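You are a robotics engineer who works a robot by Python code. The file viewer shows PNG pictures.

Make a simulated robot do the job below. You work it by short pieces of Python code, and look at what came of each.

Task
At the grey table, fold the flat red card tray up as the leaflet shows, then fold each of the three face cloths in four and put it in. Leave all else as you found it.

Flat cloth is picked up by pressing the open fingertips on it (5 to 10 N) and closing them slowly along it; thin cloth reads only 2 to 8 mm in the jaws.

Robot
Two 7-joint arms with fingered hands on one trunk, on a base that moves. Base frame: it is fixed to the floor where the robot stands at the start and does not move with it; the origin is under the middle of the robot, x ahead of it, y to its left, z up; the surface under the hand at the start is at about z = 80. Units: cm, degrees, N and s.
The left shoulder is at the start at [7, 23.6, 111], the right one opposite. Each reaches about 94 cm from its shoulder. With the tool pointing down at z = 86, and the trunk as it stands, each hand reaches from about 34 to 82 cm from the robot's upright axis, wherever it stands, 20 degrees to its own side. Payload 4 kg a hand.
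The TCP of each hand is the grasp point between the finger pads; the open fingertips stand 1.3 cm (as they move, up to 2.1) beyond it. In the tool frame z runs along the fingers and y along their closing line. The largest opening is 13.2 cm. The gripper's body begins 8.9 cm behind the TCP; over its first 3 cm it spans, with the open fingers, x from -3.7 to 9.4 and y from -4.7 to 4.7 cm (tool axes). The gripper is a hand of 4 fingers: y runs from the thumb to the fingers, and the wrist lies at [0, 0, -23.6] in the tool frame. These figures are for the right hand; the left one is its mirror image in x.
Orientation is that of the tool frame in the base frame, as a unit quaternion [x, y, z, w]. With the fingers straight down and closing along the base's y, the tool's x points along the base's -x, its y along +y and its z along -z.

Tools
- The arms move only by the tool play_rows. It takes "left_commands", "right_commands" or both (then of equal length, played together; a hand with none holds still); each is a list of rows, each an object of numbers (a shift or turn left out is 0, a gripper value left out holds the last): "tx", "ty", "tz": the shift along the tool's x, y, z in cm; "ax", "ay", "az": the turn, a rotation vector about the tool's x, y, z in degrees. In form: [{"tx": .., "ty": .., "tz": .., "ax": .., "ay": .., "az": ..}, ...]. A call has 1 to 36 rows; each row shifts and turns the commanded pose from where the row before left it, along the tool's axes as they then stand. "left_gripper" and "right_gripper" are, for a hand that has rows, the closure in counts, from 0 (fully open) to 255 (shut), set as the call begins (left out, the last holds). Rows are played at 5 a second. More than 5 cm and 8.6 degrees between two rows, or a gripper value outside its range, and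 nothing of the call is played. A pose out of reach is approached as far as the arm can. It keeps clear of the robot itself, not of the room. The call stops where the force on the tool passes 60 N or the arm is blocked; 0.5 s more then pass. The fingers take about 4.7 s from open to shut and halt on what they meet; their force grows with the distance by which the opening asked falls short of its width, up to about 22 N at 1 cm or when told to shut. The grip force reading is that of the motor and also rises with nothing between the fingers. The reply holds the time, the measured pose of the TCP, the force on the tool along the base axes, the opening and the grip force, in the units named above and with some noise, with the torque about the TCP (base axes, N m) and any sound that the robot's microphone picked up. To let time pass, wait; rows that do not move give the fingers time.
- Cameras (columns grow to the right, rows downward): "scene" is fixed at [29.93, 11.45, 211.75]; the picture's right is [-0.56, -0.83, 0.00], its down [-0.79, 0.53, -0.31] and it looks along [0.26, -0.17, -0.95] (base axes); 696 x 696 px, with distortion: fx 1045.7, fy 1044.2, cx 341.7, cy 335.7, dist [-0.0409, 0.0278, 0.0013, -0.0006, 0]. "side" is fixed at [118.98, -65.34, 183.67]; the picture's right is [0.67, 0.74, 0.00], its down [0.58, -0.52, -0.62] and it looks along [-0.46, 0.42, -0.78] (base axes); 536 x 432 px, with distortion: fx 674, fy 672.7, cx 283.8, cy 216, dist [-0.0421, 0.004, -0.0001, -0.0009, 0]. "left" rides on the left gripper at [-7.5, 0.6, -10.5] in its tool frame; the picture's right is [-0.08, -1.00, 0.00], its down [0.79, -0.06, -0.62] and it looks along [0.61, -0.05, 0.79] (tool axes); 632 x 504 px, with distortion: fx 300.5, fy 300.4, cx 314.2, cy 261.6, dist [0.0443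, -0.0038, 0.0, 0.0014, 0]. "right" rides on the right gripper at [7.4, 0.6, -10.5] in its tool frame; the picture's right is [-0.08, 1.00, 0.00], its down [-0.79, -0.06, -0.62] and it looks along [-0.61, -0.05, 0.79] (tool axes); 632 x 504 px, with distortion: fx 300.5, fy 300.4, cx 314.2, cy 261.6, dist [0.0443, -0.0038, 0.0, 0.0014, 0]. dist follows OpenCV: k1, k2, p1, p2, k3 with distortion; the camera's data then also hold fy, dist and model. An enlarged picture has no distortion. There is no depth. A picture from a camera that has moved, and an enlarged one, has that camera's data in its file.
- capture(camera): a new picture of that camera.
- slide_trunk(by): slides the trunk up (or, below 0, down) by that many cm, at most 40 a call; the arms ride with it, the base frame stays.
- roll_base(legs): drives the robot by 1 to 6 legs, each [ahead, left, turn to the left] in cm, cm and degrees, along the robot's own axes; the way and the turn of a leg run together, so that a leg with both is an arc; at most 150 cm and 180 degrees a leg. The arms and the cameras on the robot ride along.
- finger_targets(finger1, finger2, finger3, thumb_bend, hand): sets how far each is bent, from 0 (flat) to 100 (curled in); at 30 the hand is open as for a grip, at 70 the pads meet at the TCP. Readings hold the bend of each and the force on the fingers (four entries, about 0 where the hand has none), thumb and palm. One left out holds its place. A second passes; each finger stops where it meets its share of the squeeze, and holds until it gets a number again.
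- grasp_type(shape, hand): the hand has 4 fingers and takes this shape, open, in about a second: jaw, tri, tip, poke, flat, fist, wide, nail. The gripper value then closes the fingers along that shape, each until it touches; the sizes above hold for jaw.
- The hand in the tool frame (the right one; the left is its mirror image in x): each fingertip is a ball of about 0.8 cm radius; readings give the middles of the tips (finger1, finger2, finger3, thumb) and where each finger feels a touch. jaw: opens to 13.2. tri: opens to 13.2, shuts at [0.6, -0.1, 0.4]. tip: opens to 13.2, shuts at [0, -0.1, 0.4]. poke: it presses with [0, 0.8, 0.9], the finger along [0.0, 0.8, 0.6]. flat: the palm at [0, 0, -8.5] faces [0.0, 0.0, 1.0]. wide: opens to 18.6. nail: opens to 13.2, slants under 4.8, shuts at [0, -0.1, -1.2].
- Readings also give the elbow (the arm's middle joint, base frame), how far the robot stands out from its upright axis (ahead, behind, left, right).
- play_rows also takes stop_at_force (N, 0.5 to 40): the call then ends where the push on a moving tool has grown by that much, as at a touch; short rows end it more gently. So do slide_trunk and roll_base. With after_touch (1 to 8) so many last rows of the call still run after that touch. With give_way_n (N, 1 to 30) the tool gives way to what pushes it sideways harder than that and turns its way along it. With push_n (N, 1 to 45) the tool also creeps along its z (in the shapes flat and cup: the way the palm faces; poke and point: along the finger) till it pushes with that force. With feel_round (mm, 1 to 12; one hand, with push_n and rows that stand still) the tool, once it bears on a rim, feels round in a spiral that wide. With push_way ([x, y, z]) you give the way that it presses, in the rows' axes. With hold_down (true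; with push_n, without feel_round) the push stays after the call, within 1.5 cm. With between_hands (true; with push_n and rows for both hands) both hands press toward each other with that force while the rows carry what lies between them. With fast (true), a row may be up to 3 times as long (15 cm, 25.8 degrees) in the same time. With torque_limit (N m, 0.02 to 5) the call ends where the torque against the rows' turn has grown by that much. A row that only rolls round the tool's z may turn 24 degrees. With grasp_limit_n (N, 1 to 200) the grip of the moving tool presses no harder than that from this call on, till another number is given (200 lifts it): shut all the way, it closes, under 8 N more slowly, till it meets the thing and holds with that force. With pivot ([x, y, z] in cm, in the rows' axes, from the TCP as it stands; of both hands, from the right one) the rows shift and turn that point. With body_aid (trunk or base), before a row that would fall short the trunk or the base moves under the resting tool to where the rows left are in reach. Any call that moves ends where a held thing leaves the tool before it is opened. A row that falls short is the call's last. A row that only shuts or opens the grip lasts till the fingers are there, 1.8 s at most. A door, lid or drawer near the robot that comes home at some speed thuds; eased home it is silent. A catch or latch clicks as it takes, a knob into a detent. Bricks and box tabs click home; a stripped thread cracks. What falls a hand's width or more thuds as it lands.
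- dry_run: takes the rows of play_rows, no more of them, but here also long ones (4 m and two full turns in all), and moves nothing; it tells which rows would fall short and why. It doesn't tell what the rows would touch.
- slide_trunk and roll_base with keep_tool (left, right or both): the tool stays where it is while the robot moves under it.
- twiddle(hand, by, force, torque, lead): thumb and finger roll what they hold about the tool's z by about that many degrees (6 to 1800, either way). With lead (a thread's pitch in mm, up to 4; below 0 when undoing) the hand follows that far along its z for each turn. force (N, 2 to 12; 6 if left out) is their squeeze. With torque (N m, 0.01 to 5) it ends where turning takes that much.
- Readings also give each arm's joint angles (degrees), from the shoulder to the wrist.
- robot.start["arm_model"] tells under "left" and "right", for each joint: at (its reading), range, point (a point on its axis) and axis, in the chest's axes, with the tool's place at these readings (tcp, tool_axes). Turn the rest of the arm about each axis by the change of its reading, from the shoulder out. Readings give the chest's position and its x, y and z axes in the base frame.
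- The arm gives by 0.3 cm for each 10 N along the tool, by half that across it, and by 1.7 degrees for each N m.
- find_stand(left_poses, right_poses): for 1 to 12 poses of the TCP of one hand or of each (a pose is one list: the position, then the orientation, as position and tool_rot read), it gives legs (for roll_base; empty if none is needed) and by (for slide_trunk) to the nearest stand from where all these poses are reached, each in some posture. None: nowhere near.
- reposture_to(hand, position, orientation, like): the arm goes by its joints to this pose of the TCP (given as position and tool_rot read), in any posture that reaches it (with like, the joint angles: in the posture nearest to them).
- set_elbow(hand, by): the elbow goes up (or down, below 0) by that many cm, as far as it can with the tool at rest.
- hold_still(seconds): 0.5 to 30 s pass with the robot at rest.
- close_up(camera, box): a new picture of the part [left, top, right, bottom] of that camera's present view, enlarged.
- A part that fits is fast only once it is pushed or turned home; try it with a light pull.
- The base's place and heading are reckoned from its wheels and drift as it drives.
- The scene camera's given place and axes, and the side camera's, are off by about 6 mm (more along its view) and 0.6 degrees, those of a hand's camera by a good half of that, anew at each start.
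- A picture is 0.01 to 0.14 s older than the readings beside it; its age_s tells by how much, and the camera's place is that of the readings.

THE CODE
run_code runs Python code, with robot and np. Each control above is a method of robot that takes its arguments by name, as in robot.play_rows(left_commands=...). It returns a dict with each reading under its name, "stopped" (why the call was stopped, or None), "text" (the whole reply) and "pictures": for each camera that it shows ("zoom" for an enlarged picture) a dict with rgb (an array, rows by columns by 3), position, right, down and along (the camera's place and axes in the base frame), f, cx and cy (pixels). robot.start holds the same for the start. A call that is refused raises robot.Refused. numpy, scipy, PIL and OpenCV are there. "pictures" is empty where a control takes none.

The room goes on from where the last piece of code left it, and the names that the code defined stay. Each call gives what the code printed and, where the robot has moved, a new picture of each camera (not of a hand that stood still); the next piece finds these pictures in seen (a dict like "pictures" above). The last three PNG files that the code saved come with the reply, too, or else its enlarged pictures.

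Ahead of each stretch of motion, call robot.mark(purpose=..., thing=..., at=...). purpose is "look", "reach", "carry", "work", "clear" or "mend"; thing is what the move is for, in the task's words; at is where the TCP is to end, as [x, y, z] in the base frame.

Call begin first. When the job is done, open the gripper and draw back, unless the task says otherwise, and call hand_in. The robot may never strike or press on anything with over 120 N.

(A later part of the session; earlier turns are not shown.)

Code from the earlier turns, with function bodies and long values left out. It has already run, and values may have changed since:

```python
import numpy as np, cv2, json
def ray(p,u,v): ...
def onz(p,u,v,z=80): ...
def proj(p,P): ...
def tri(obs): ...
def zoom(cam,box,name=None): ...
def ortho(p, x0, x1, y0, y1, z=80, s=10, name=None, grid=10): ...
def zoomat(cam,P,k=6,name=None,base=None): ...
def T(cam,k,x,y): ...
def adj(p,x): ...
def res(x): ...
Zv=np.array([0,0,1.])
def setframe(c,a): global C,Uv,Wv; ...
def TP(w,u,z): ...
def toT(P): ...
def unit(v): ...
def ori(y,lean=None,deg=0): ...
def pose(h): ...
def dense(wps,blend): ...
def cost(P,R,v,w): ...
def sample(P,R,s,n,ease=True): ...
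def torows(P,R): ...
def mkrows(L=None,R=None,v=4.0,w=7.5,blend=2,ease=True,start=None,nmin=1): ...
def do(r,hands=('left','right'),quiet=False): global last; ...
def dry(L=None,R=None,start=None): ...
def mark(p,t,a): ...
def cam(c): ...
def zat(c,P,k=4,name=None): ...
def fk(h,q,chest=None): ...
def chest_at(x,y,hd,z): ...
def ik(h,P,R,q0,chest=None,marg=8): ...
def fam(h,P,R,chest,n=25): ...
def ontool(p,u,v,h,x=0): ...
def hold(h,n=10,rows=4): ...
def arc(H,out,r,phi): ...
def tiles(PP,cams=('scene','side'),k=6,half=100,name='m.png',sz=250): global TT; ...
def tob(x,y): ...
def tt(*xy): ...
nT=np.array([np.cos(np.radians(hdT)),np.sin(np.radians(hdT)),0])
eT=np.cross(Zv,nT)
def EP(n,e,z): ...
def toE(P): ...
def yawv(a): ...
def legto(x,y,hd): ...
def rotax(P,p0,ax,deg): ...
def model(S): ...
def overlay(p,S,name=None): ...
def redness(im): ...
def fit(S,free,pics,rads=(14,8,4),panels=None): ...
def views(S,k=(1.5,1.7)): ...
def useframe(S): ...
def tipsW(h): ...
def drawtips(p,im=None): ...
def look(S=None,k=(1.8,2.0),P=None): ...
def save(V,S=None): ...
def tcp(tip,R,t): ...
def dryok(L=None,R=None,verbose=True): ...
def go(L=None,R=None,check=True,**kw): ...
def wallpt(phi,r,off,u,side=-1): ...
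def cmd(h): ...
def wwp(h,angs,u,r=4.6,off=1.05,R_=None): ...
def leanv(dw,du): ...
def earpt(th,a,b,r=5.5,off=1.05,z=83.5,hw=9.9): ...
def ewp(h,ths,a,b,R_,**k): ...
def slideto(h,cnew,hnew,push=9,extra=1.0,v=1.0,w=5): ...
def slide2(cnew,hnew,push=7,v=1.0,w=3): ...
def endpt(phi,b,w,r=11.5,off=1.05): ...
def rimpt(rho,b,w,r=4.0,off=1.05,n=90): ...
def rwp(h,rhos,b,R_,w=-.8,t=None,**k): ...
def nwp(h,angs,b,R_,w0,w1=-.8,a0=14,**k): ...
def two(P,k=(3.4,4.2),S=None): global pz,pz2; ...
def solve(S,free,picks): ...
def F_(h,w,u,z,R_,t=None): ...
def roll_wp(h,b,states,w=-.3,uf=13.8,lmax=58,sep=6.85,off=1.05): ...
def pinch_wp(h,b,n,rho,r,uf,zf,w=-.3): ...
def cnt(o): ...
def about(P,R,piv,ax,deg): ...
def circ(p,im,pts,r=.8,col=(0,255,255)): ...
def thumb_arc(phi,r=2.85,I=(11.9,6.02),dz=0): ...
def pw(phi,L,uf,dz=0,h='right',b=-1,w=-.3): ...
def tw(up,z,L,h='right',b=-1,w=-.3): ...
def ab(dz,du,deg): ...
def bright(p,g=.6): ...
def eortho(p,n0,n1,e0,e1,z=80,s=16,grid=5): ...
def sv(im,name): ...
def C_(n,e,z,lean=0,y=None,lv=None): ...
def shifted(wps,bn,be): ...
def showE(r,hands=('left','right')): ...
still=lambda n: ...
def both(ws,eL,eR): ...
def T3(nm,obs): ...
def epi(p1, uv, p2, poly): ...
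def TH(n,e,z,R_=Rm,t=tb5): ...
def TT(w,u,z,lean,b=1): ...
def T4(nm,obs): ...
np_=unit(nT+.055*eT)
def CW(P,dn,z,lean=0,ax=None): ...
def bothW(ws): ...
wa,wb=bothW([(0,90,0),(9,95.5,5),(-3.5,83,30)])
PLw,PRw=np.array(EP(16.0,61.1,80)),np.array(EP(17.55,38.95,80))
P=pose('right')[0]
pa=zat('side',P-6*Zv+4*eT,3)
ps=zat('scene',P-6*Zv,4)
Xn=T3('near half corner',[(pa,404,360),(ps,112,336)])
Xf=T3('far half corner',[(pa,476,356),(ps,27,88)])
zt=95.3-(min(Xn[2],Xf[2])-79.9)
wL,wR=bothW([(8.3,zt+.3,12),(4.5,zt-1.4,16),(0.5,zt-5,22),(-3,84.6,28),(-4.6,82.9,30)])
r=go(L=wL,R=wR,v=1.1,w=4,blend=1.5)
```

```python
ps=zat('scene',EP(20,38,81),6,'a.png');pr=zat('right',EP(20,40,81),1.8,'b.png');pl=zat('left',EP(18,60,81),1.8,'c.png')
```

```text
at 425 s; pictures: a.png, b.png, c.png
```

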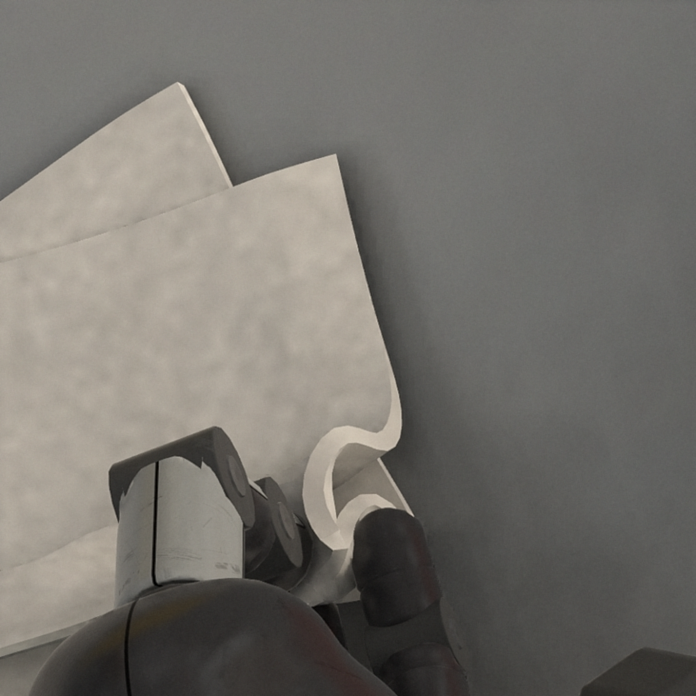

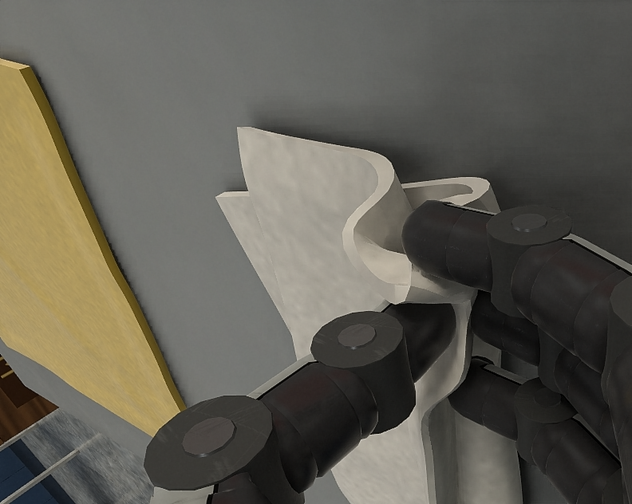

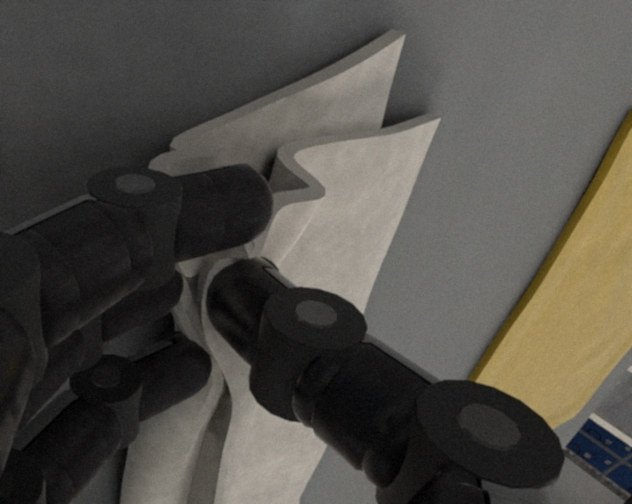

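```python
wL,wR=bothW([(-5.6,85.8,28),(-8.2,86.0,28)])
r=go(L=wL,R=wR,v=.8,w=4,blend=1.0)
ps=zat('scene',EP(16,38,81),5,'a.png');pr=zat('right',EP(16,40,81),1.6,'b.png');pl=zat('left',EP(14,60,81),1.6,'c.png')
```

```text
t 427.6 stopped None
left E [ 7.82 60.74 85.97] F(nez) [ 0.6 -2.9 -0.1] open 0.19 grip 17.5 bend [77.0, 70.0, 74.0, 65.0] ff [0.0, 0.0, 0.0, 0.0, 0.0, 0.1] touch None q [ 113   19 -122  126  -66  -23   15]
right E [ 9.42 38.51 86.07] F(nez) [-0.3  4.1  0.5] open 0.0 grip 18.0 bend [75.0, 70.0, 73.0, 69.0] ff [0.0, 0.1, 0.0, 0.0, 0.0, 0.0] touch None q [ 114   27 -124  127  -61  -24    2]
at 428 s; pictures: scene, right, left, side, a.png, b.png, c.png
```

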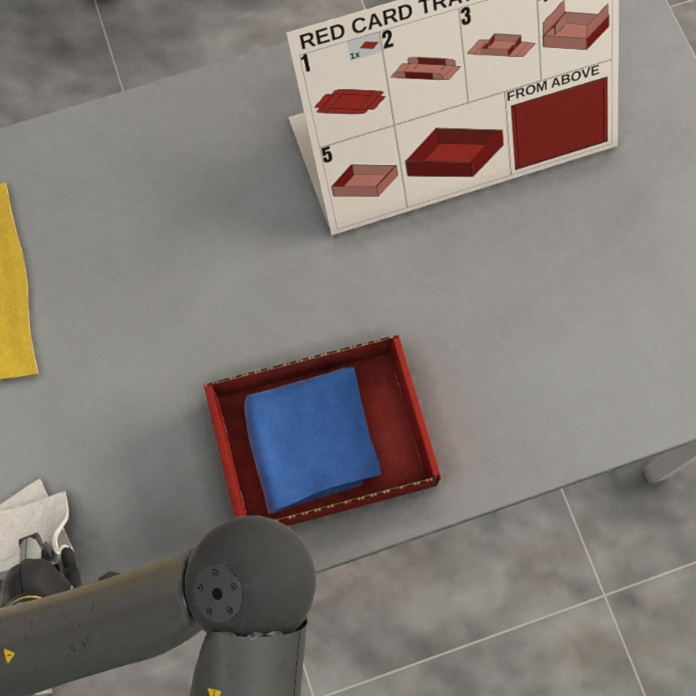

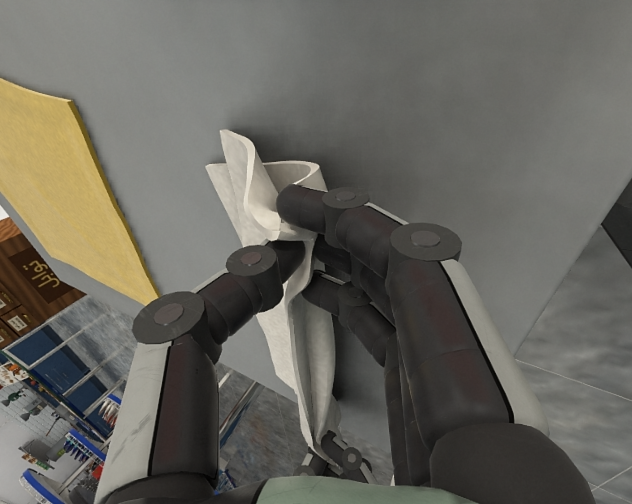

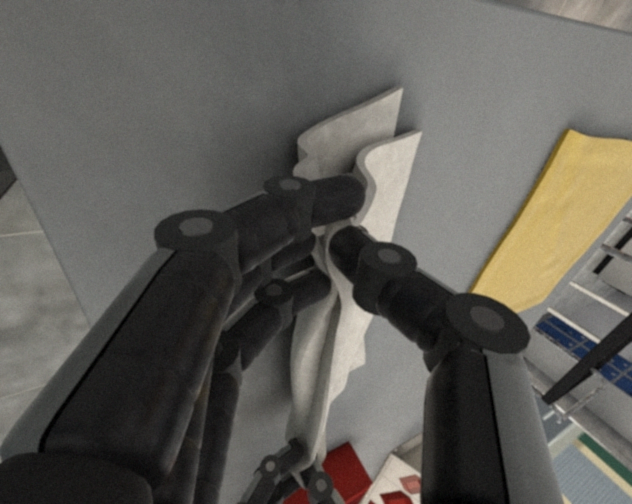

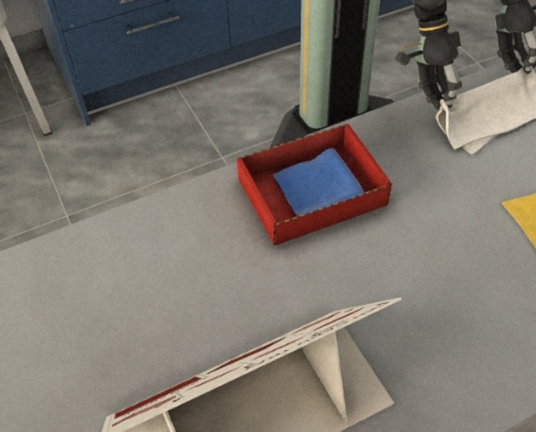

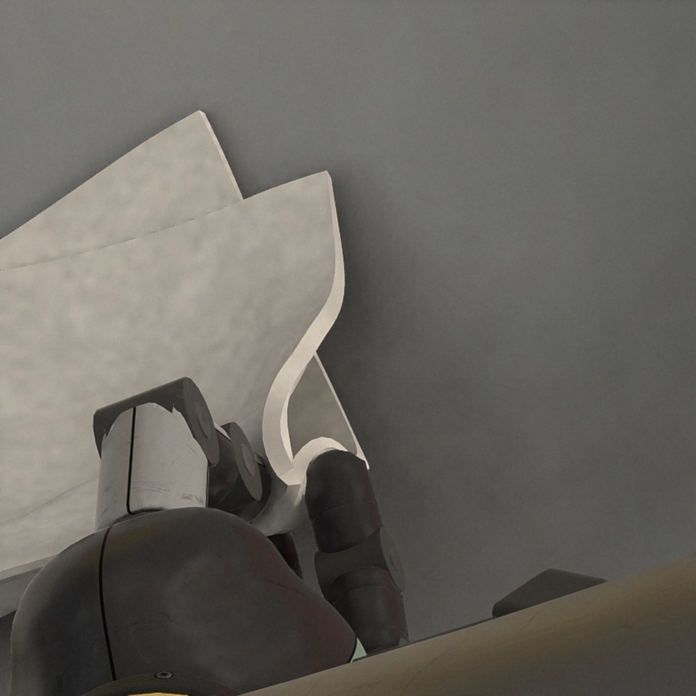

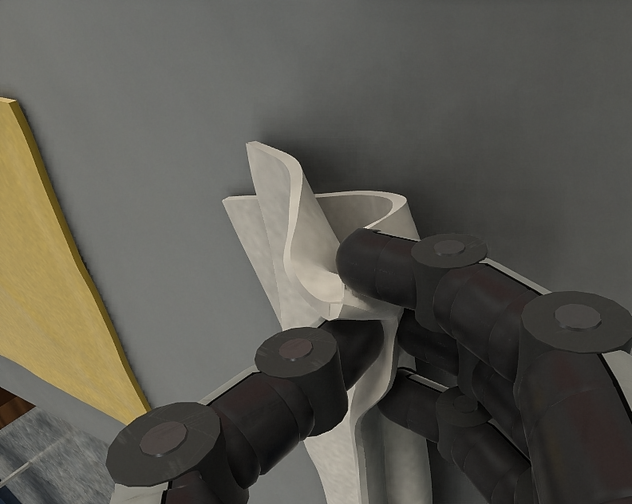

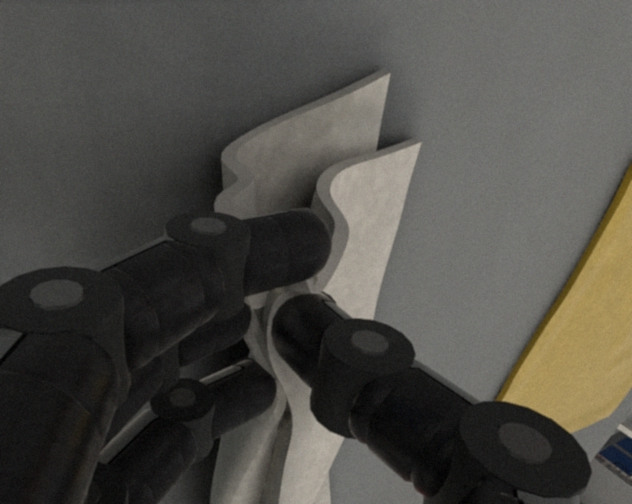

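```python
wL,wR=bothW([(-9.2,83.3,28)])
go(L=wL,R=wR,v=.9,w=4,quiet=True)
mark('clear','white face cloth',EP(12,50,92))
wL,wR=bothW([(-10,83.7,22)])
go(L=wL,R=wR,v=.22,w=1.5,ease=False,left_gripper=cnt(3.8),right_gripper=cnt(3.8),quiet=True)
wL,wR=bothW([(-12.5,84.2,10),(-12,88.5,5),(-2,92,0)])
r=go(L=wL,R=wR,v=1.6,w=5,blend=1.5)
pl,pr=cam('left'),cam('right');pb=zat('side',EP(15,48,80),2.2)
sv(eortho(pl,-5,35,28,68,z=80.2),'a.png');sv(eortho(pr,-5,35,28,68,z=80.2),'b.png');sv(eortho(pb,-5,35,28,68,z=80.2),'c.png')
```

```text
t 433.7 stopped None
left E [14.03 60.97 92.02] F(nez) [0.4 0.1 0. ] open 3.87 grip 0.0 bend [58.0, 58.0, 59.0, 58.0] ff [0.0, 0.1, 0.0, 0.0, 0.0, 0.1] touch None q [ 116   18 -119   92  -69   24  -15]
right E [15.59 38.79 92.02] F(nez) [ 0.2  0.3 -0.5] open 3.86 grip 0.0 bend [59.0, 58.0, 59.0, 58.0] ff [0.0, 0.1, 0.0, 0.0, 0.0, 0.0] touch None q [ 117   19 -122   90  -68   25  -24]
at 434 s; pictures: scene, right, left, side, a.png, b.png, c.png
```

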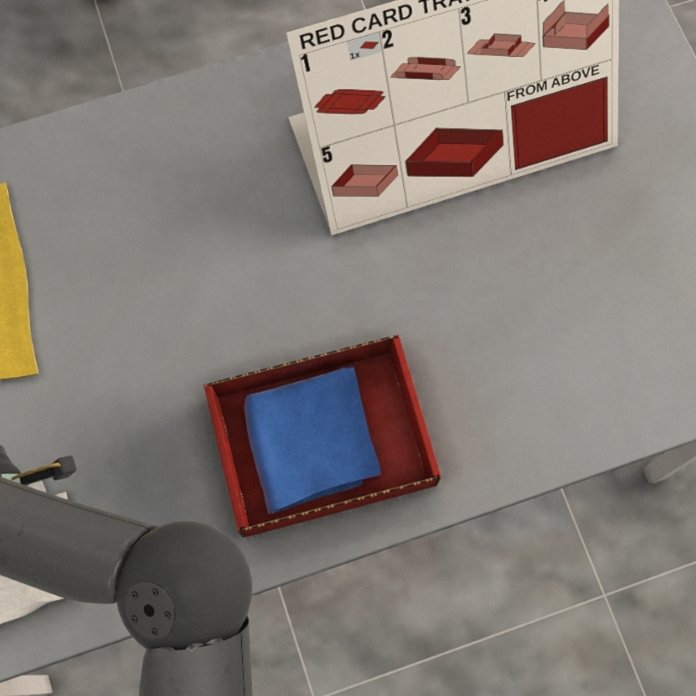

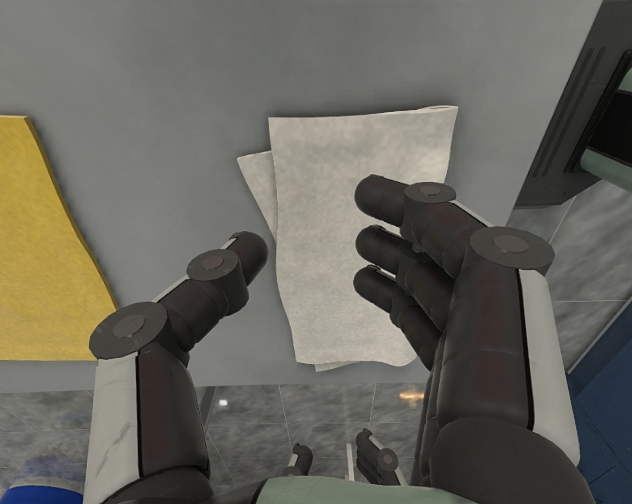

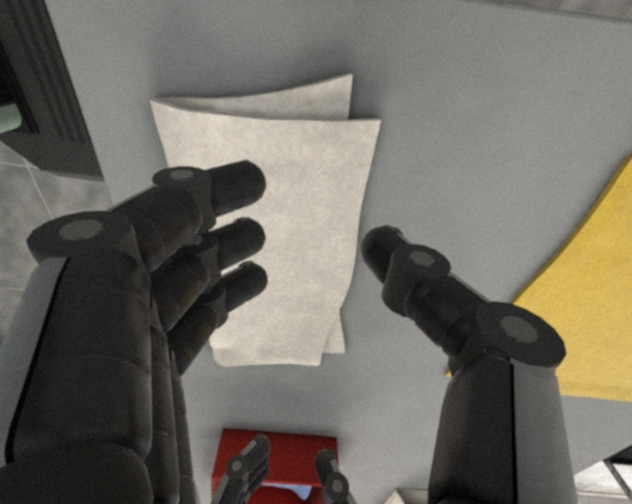

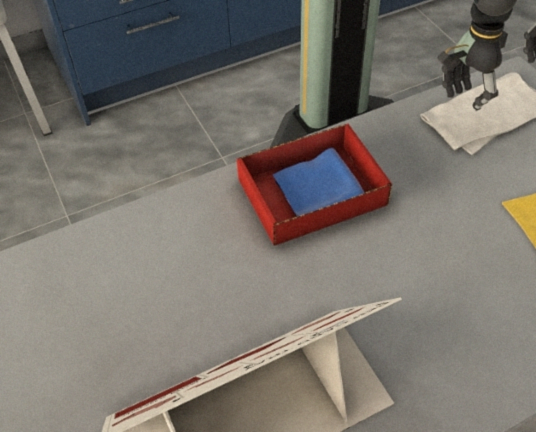

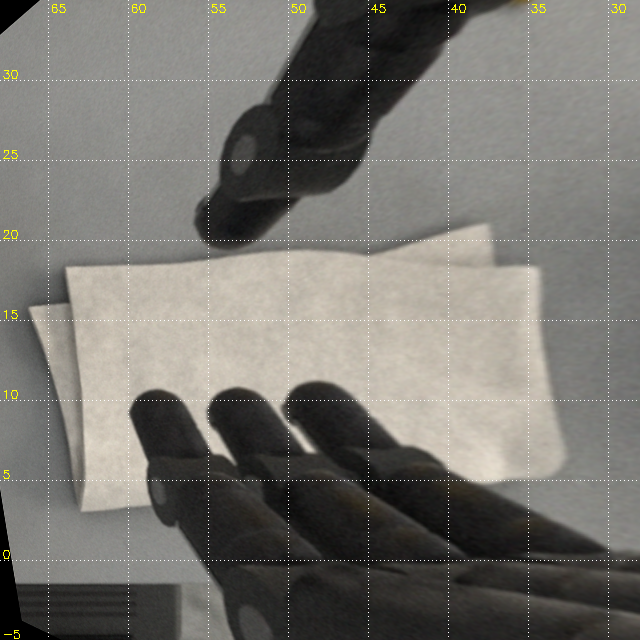

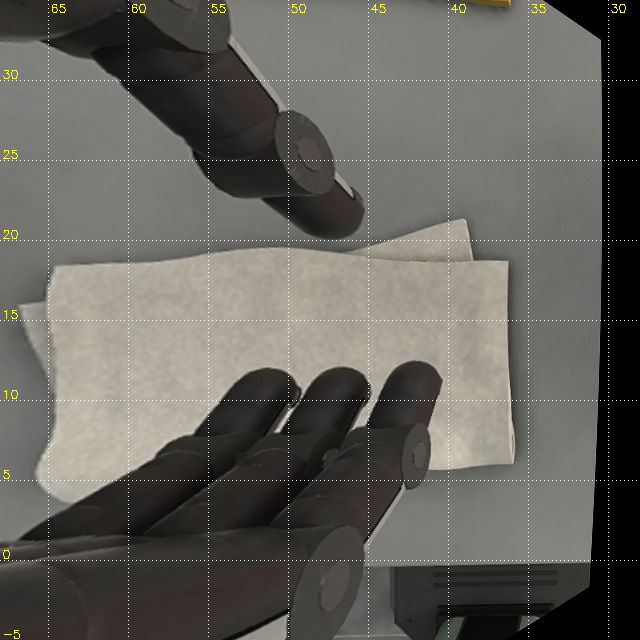

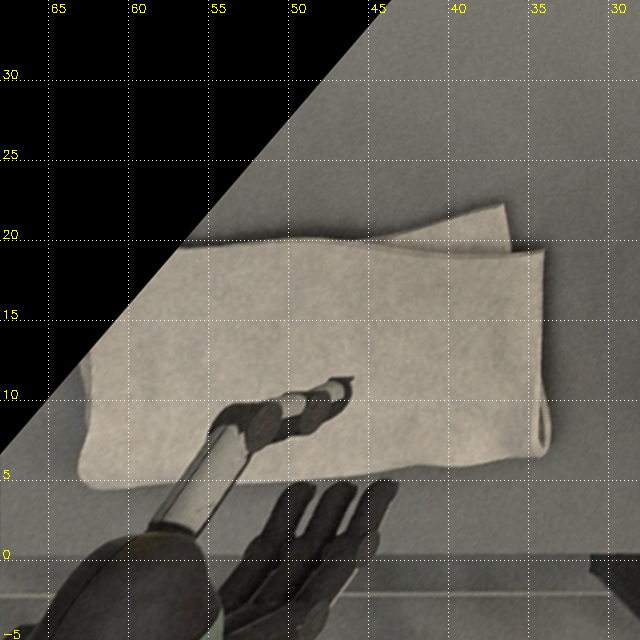

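```python
ax0=unit(nT+.015*eT)
PLw,PRw=np.array(EP(16.45,61.0,80)),np.array(EP(16.8,39.0,80))
wL=[CW(PLw,0,86,0,ax0),CW(PLw,0,82.4,0,ax0)];wR=[CW(PRw,0,86,0,ax0),CW(PRw,0,82.4,0,ax0)]
mark('mend','top corners of the white face cloth',(wL[-1][0]+wR[-1][0])/2)
go(L=wL,R=wR,v=2,blend=1.5,quiet=True,left_gripper=cnt(4.1),right_gripper=cnt(4.1))
r=do(robot.play_rows(left_commands=still(4),right_commands=still(4),push_n=5))
zat('right',pose('right')[0]-1.0*Zv,2,'c.png')
r=do(robot.play_rows(left_commands=still(3),right_commands=still(3),push_n=5,left_gripper=255,right_gripper=255,grasp_limit_n=7))
zat('left',pose('left')[0]-1.0*Zv,2,'a.png');zat('right',pose('right')[0]-1.0*Zv,2,'b.png');
```

```text
t 436.8 stopped None
left E [16.45 60.99 81.81] F(nez) [0.  0.  3.6] open 4.08 grip 0.1 bend [58.0, 58.0, 58.0, 58.0] ff [0.1, 0.1, 0.0, 0.0, 0.1, 0.0] touch None q [ 105   14 -125   83  -61   19  -21]
right E [16.75 39.01 81.73] F(nez) [0.2 0.6 2.2] open 4.13 grip 0.1 bend [58.0, 58.0, 58.0, 58.0] ff [0.0, 0.0, 0.0, 0.0, 0.0, 0.1] touch None q [ 105   17 -124   84  -62   17  -23]
t 440.0 stopped None
left E [16.43 60.94 81.82] F(nez) [ 0.1 -0.5  5. ] open 0.0 grip 6.8 bend [74.0, 69.0, 72.0, 70.0] ff [0.1, 0.0, 0.0, 0.0, 0.0, 0.1] touch None q [ 105   14 -125   83  -61   19  -21]
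right E [16.76 39.07 81.69] F(nez) [-0.1  1.2  4.5] open 0.0 grip 7.4 bend [73.0, 67.0, 71.0, 70.0] ff [0.0, 0.0, 0.0, 0.0, 0.0, 0.1] touch None q [ 105   17 -124   84  -62   17  -23]
at 440 s; pictures: scene, right, left, side, c.png, a.png, b.png
```

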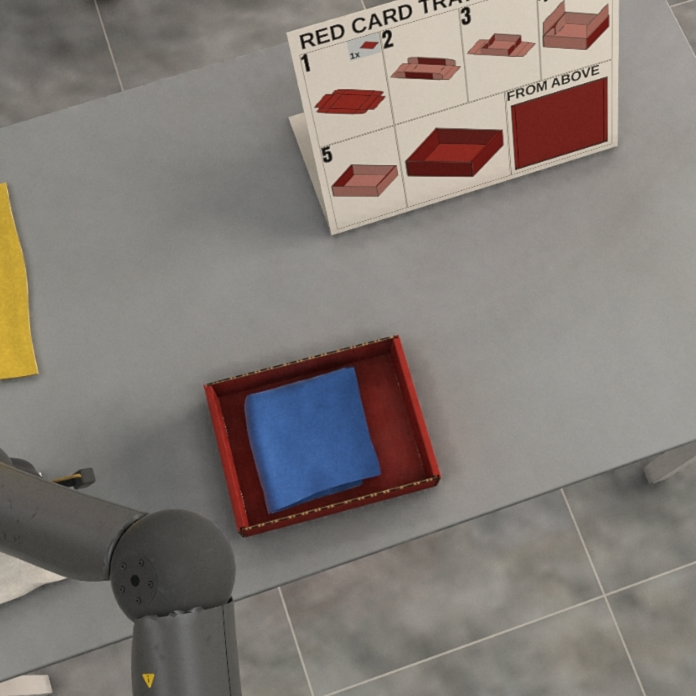

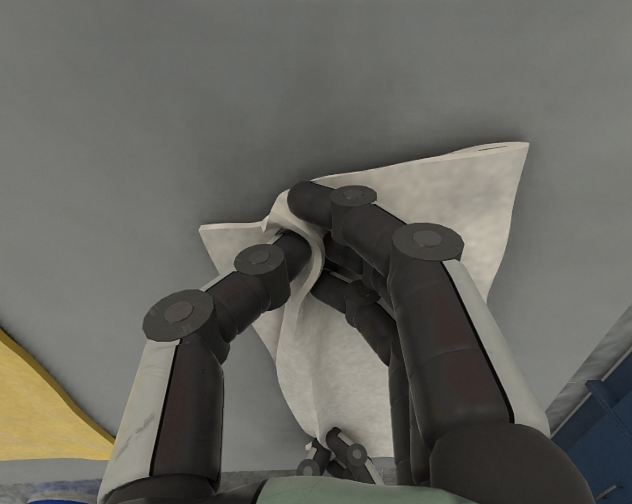

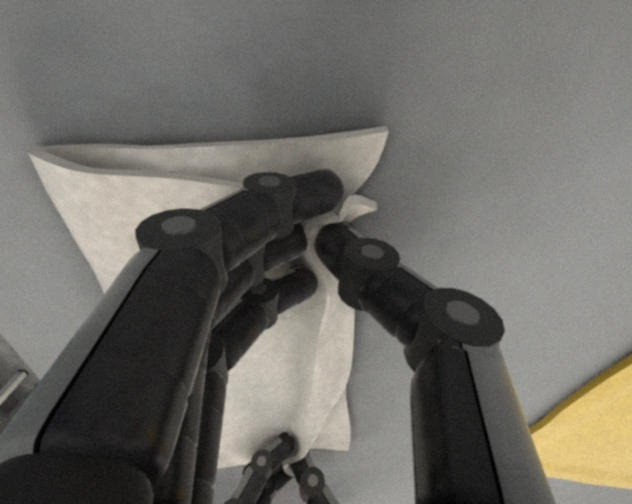

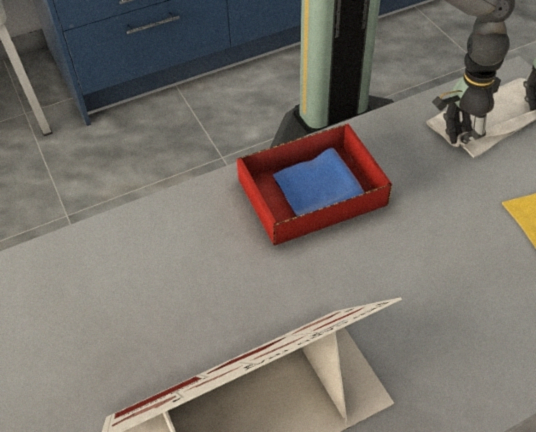

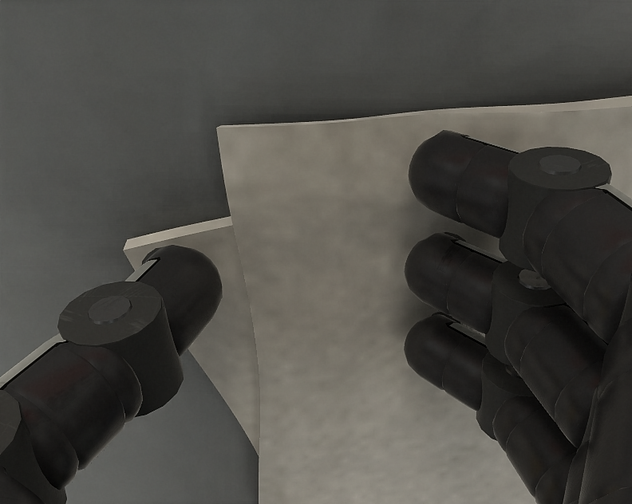

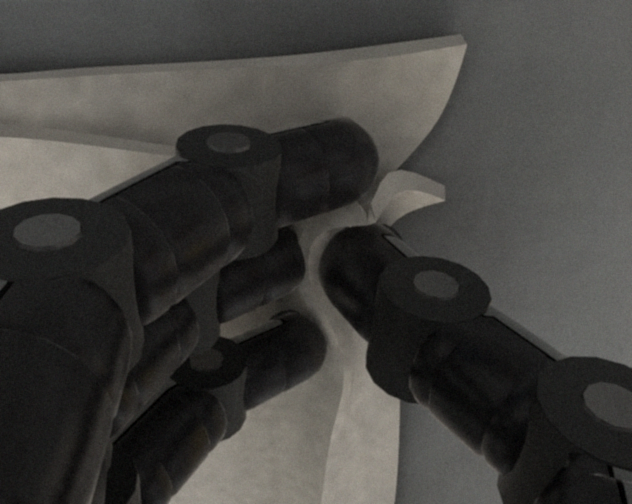

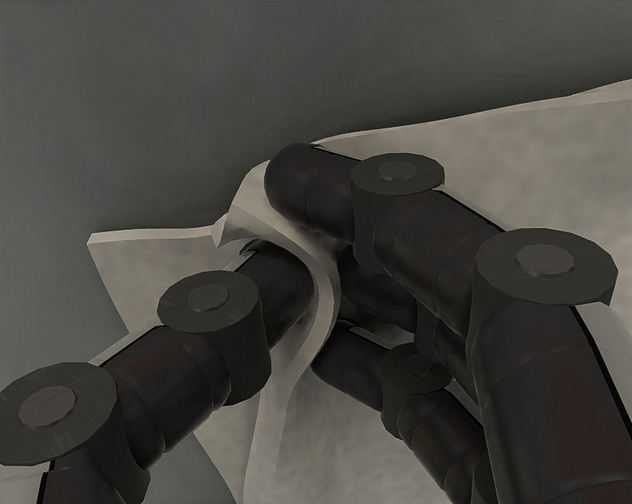

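```python
wL=[CW(PLw,-.3,84.5,0,ax0),CW(PLw,-2.2,87.5,0,ax0)];wR=[CW(PRw,-.3,84.5,0,ax0),CW(PRw,-2.2,87.5,0,ax0)]
r=go(L=wL,R=wR,v=.9,blend=1,grasp_limit_n=16,left_gripper=255,right_gripper=255,start={h:cmd(h) for h in('left','right')})
pl,pr=cam('left'),cam('right');pb=zat('side',EP(15,48,82),3,'c.png')
sv(eortho(pl,-5,35,28,68,z=80.1),'a.png');sv(eortho(pr,-5,35,28,68,z=80.1),'b.png')
```

```text
t 442.5 stopped None
left E [14.23 60.93 87.52] F(nez) [ 0.4 -2.7  0.1] open 0.0 grip 16.3 bend [76.0, 68.0, 73.0, 70.0] ff [0.0, 0.0, 0.0, 0.0, 0.0, 0.1] touch None q [ 112   17 -121   91  -66   20  -17]
right E [14.53 39.04 87.47] F(nez) [ 0.   3.1 -0.2] open 0.0 grip 16.0 bend [76.0, 67.0, 72.0, 70.0] ff [0.1, 0.1, 0.0, 0.0, 0.0, 0.0] touch None q [ 111   21 -121   93  -66   18  -19]
at 443 s; pictures: scene, right, left, side, c.png, a.png, b.png
```

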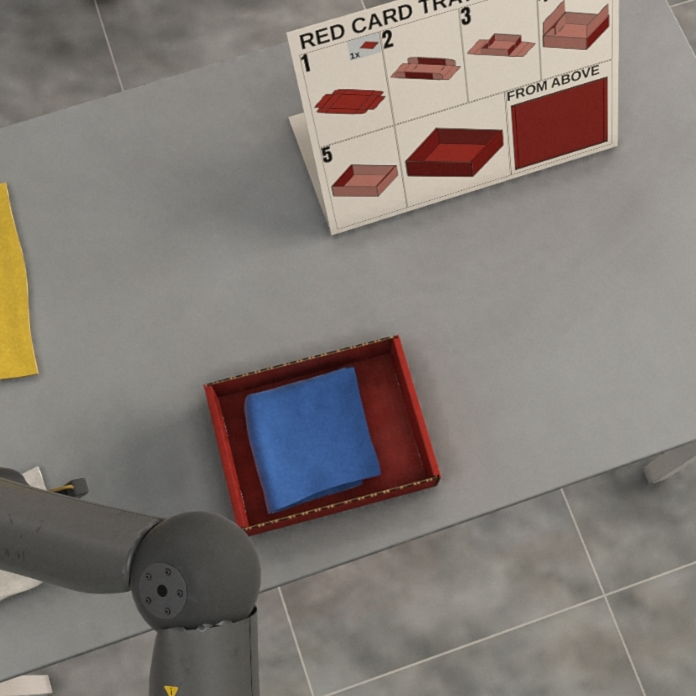

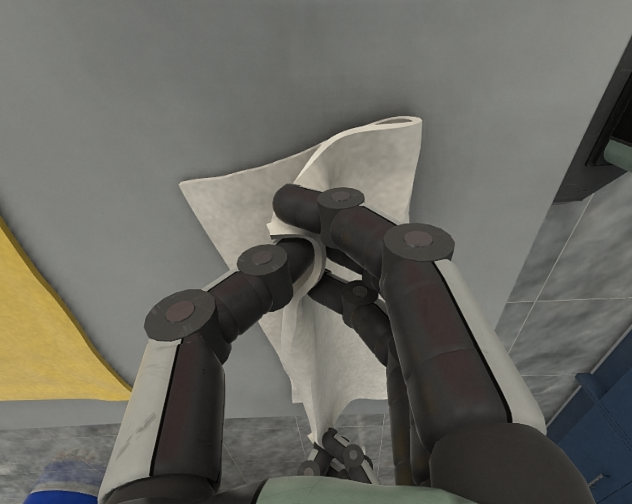

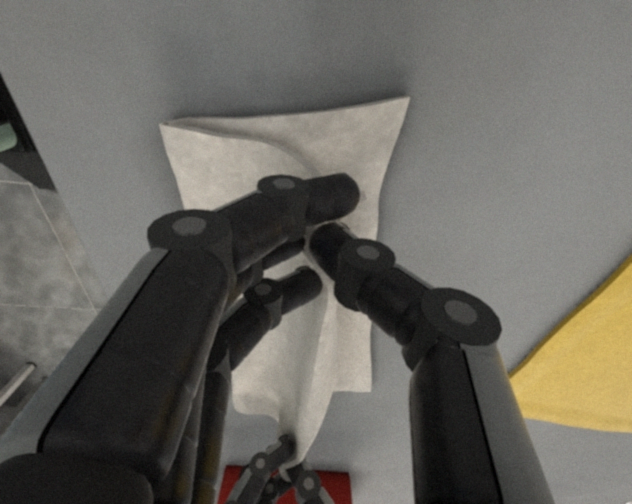

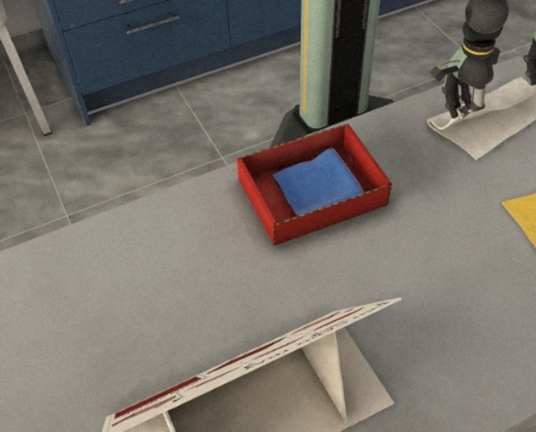

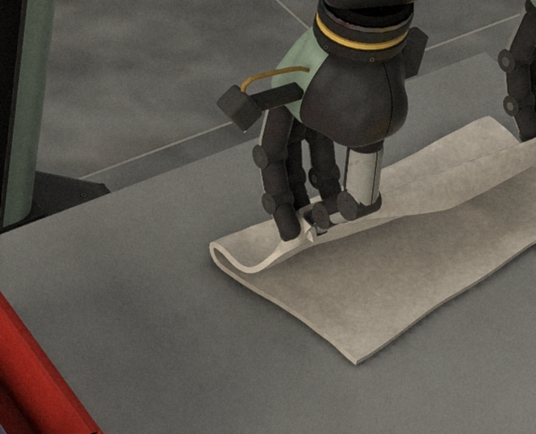

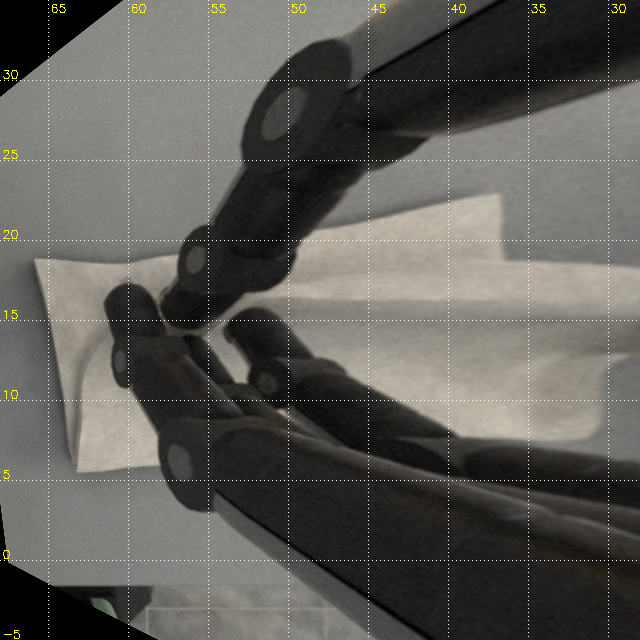

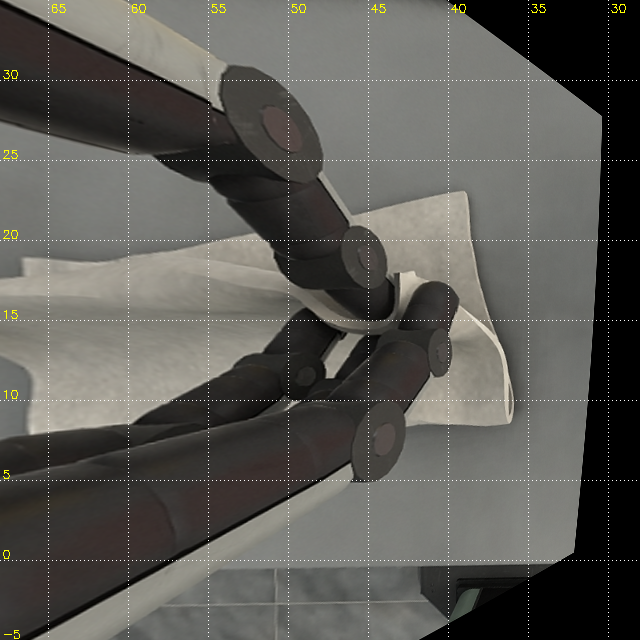

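```python
np_=unit(.987*nT+.157*eT)
PLw,PRw=np.array(EP(15.14,62.44,80)),np.array(EP(18.37,40.98,80))
wL,wR=bothW([(-4.2,89.7,0),(-2.0,87.0,-4),(-.5,84.3,-8),(0.1,82.5,-10)])
mark('mend','top layer of the white face cloth',(wL[-1][0]+wR[-1][0])/2)
r=go(L=wL,R=wR,v=.9,w=3,blend=1)
mark('clear','white face cloth',EP(15,50,92))
wL,wR=bothW([(0.8,83.1,-10)])
go(L=wL,R=wR,v=.15,ease=False,left_gripper=cnt(4.5),right_gripper=cnt(4.5),quiet=True)
wL,wR=bothW([(2.5,85,-8),(2,91,-3)])
wL+=[C_(8,72,97,3)];wR+=[(np.array(EP(14,47,93)),ori(unit(-eT-.5*nT)))]
r=go(L=wL,R=wR,v=1.8,w=6,blend=2)
pl,pr=cam('left'),cam('right');pb=zat('side',EP(15,48,82),2.6)
sv(eortho(pl,-5,35,28,68,z=80.3),'a.png');sv(eortho(pr,-5,35,28,68,z=80.3),'b.png');sv(eortho(pb,-5,35,28,68,z=80.3),'c.png')
```

```text
t 445.9 stopped None
left E [15.32 62.45 82.53] F(nez) [ 0.9 -1.9  1.6] open 0.0 grip 15.7 bend [76.0, 68.0, 73.0, 70.0] ff [0.0, 0.0, 0.1, 0.0, 0.1, 0.0] touch None q [ 104   14 -124   75  -67   29  -21]
right E [18.53 41.03 82.5 ] F(nez) [-0.   2.5  0.3] open 0.0 grip 15.8 bend [76.0, 67.0, 73.0, 70.0] ff [0.1, 0.0, 0.1, 0.0, 0.0, 0.0] touch None q [ 103    4 -129   62  -68   36  -41]
t 451.4 stopped None
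left E [ 7.87 71.97 96.92] F(nez) [0.3 0.2 0. ] open 4.51 grip 0.1 bend [56.0, 56.0, 56.0, 56.0] ff [0.0, 0.0, 0.1, 0.1, 0.0, 0.0] touch None q [ 128   39 -121  114  -72   21  -20]
right E [13.98 47.04 92.94] F(nez) [-0.2  0.  -0.1] open 4.58 grip 0.1 bend [56.0, 56.0, 57.0, 56.0] ff [0.1, 0.0, 0.0, 0.1, 0.0, 0.1] touch None q [ 121    7 -126   89  -60   32  -72]
at 451 s; pictures: scene, right, left, side, a.png, b.png, c.png
```

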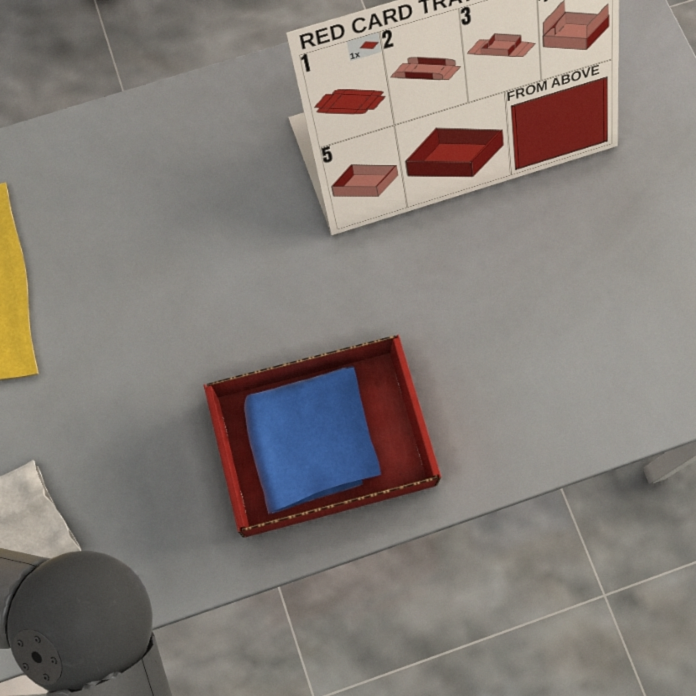

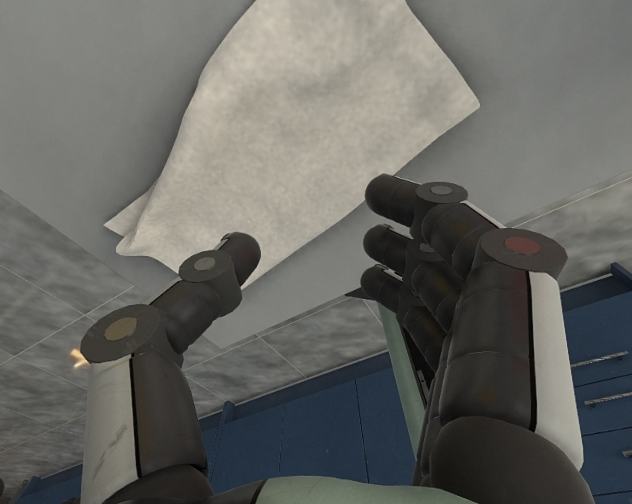

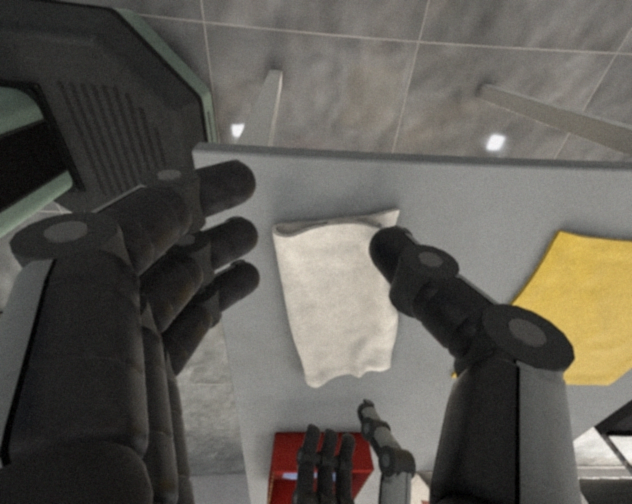

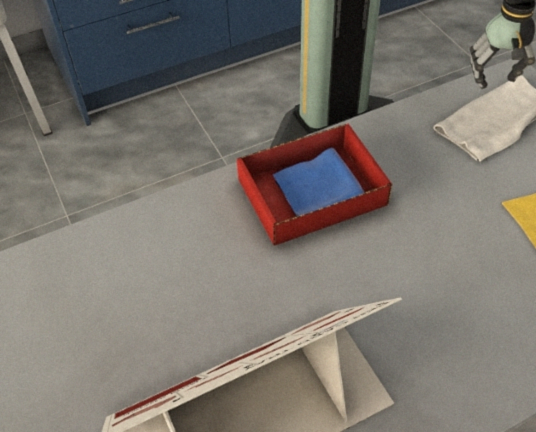

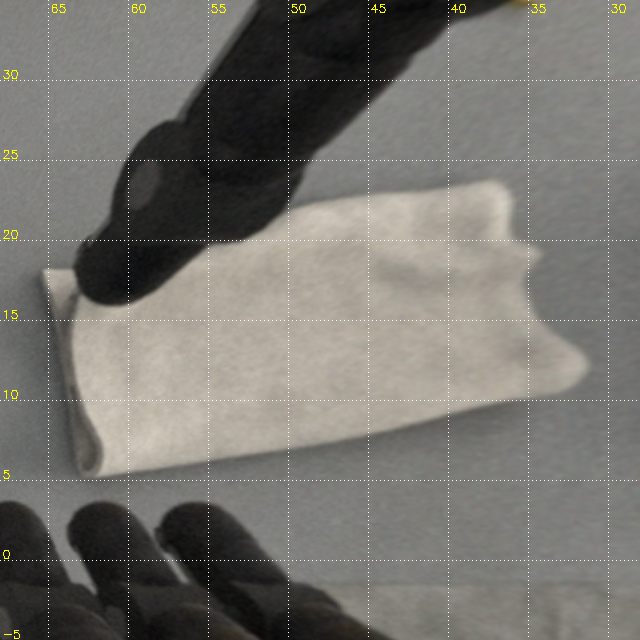

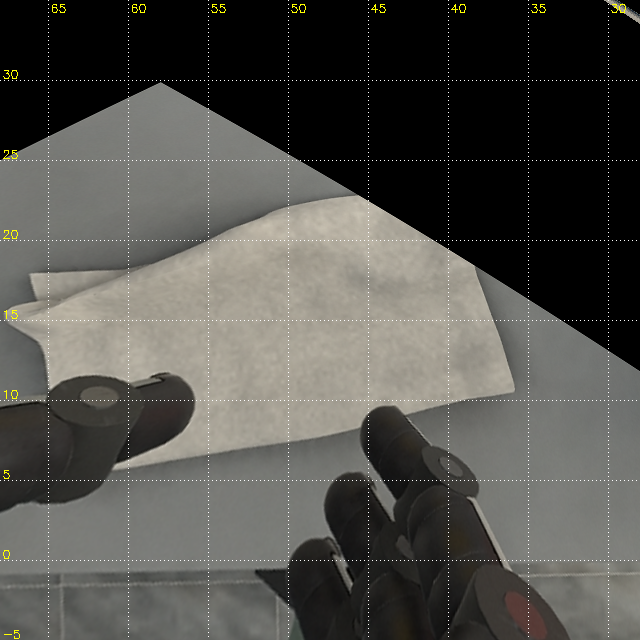

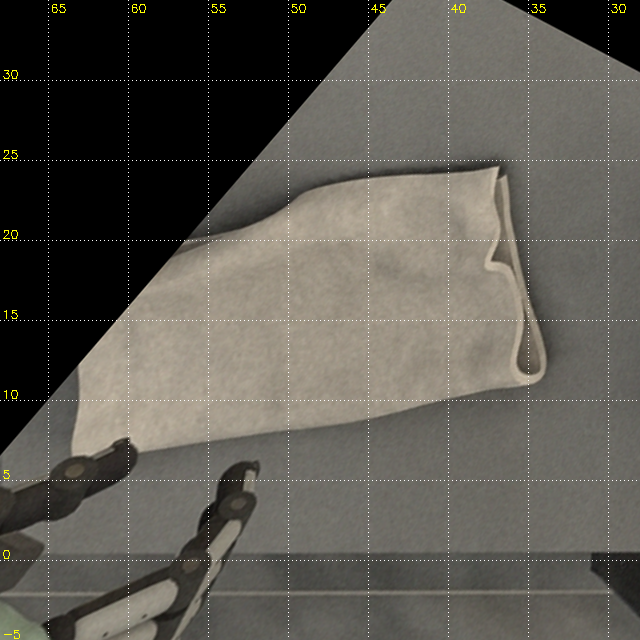

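```python
pl=zat('left',EP(14,64,81),4,'a.png');pr=zat('right',EP(16,63,81),3.5,'b.png');pb=zat('side',EP(17,42,81),6,'c.png')
```

```text
at 451 s; pictures: a.png, b.png, c.png
```

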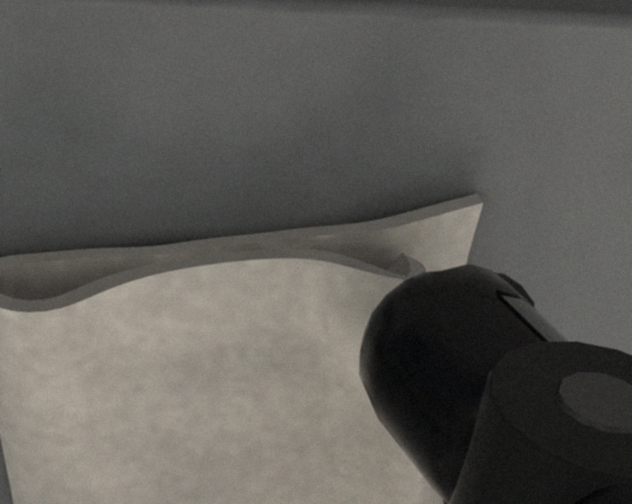

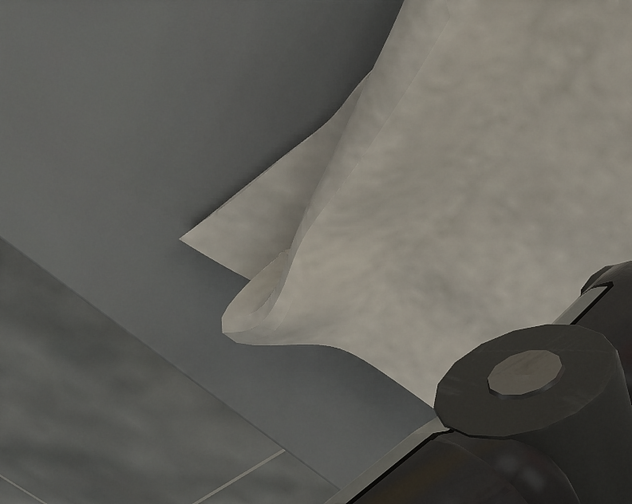

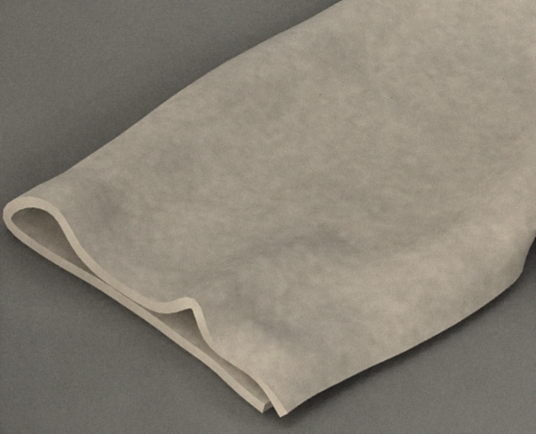

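```python
ye=unit(.192*nT-.981*eT);RRe=ori(ye,-ye,1.5)
wR=[(np.array(EP(15.0,51.3,87)),RRe),(np.array(EP(15.0,51.3,82.5)),RRe)]
mark('reach','middle of the half-folded white face cloth',wR[-1][0])
go(R=wR,v=1.8,w=6,blend=1.5,right_gripper=cnt(6.5),quiet=True)
r=do(robot.play_rows(right_commands=still(4),push_n=8),['right'])
mark('work','half-folded white face cloth: pinch up its middle',wR[-1][0])
r=do(robot.play_rows(right_commands=still(8),push_n=8,right_gripper=255,grasp_limit_n=7),['right'])
pb=zat('side',EP(15,48,80),3,'a.png');pl=zat('left',EP(14,52,81),2.5,'c.png');sv(eortho(pl,-5,35,28,68,z=80.3),'b.png')
```

```text
t 456.0 stopped None
right E [15.1  51.23 81.6 ] F(nez) [-0.8 -0.4  6.4] open 6.43 grip 0.0 bend [50.0, 50.0, 50.0, 50.0] ff [0.1, 0.0, 0.0, 0.0, 0.1, 0.1] touch None q [ 107   -2 -128   78  -56   24 -109]
t 461.2 stopped None
right E [15.19 51.11 81.65] F(nez) [ 0.7 -1.4  7.2] open 0.67 grip 6.8 bend [72.0, 70.0, 72.0, 64.0] ff [0.0, 0.0, 0.1, 0.1, 0.1, 0.0] touch None q [ 107   -2 -128   78  -56   24 -109]
at 461 s; pictures: scene, right, side, a.png, c.png, b.png
```

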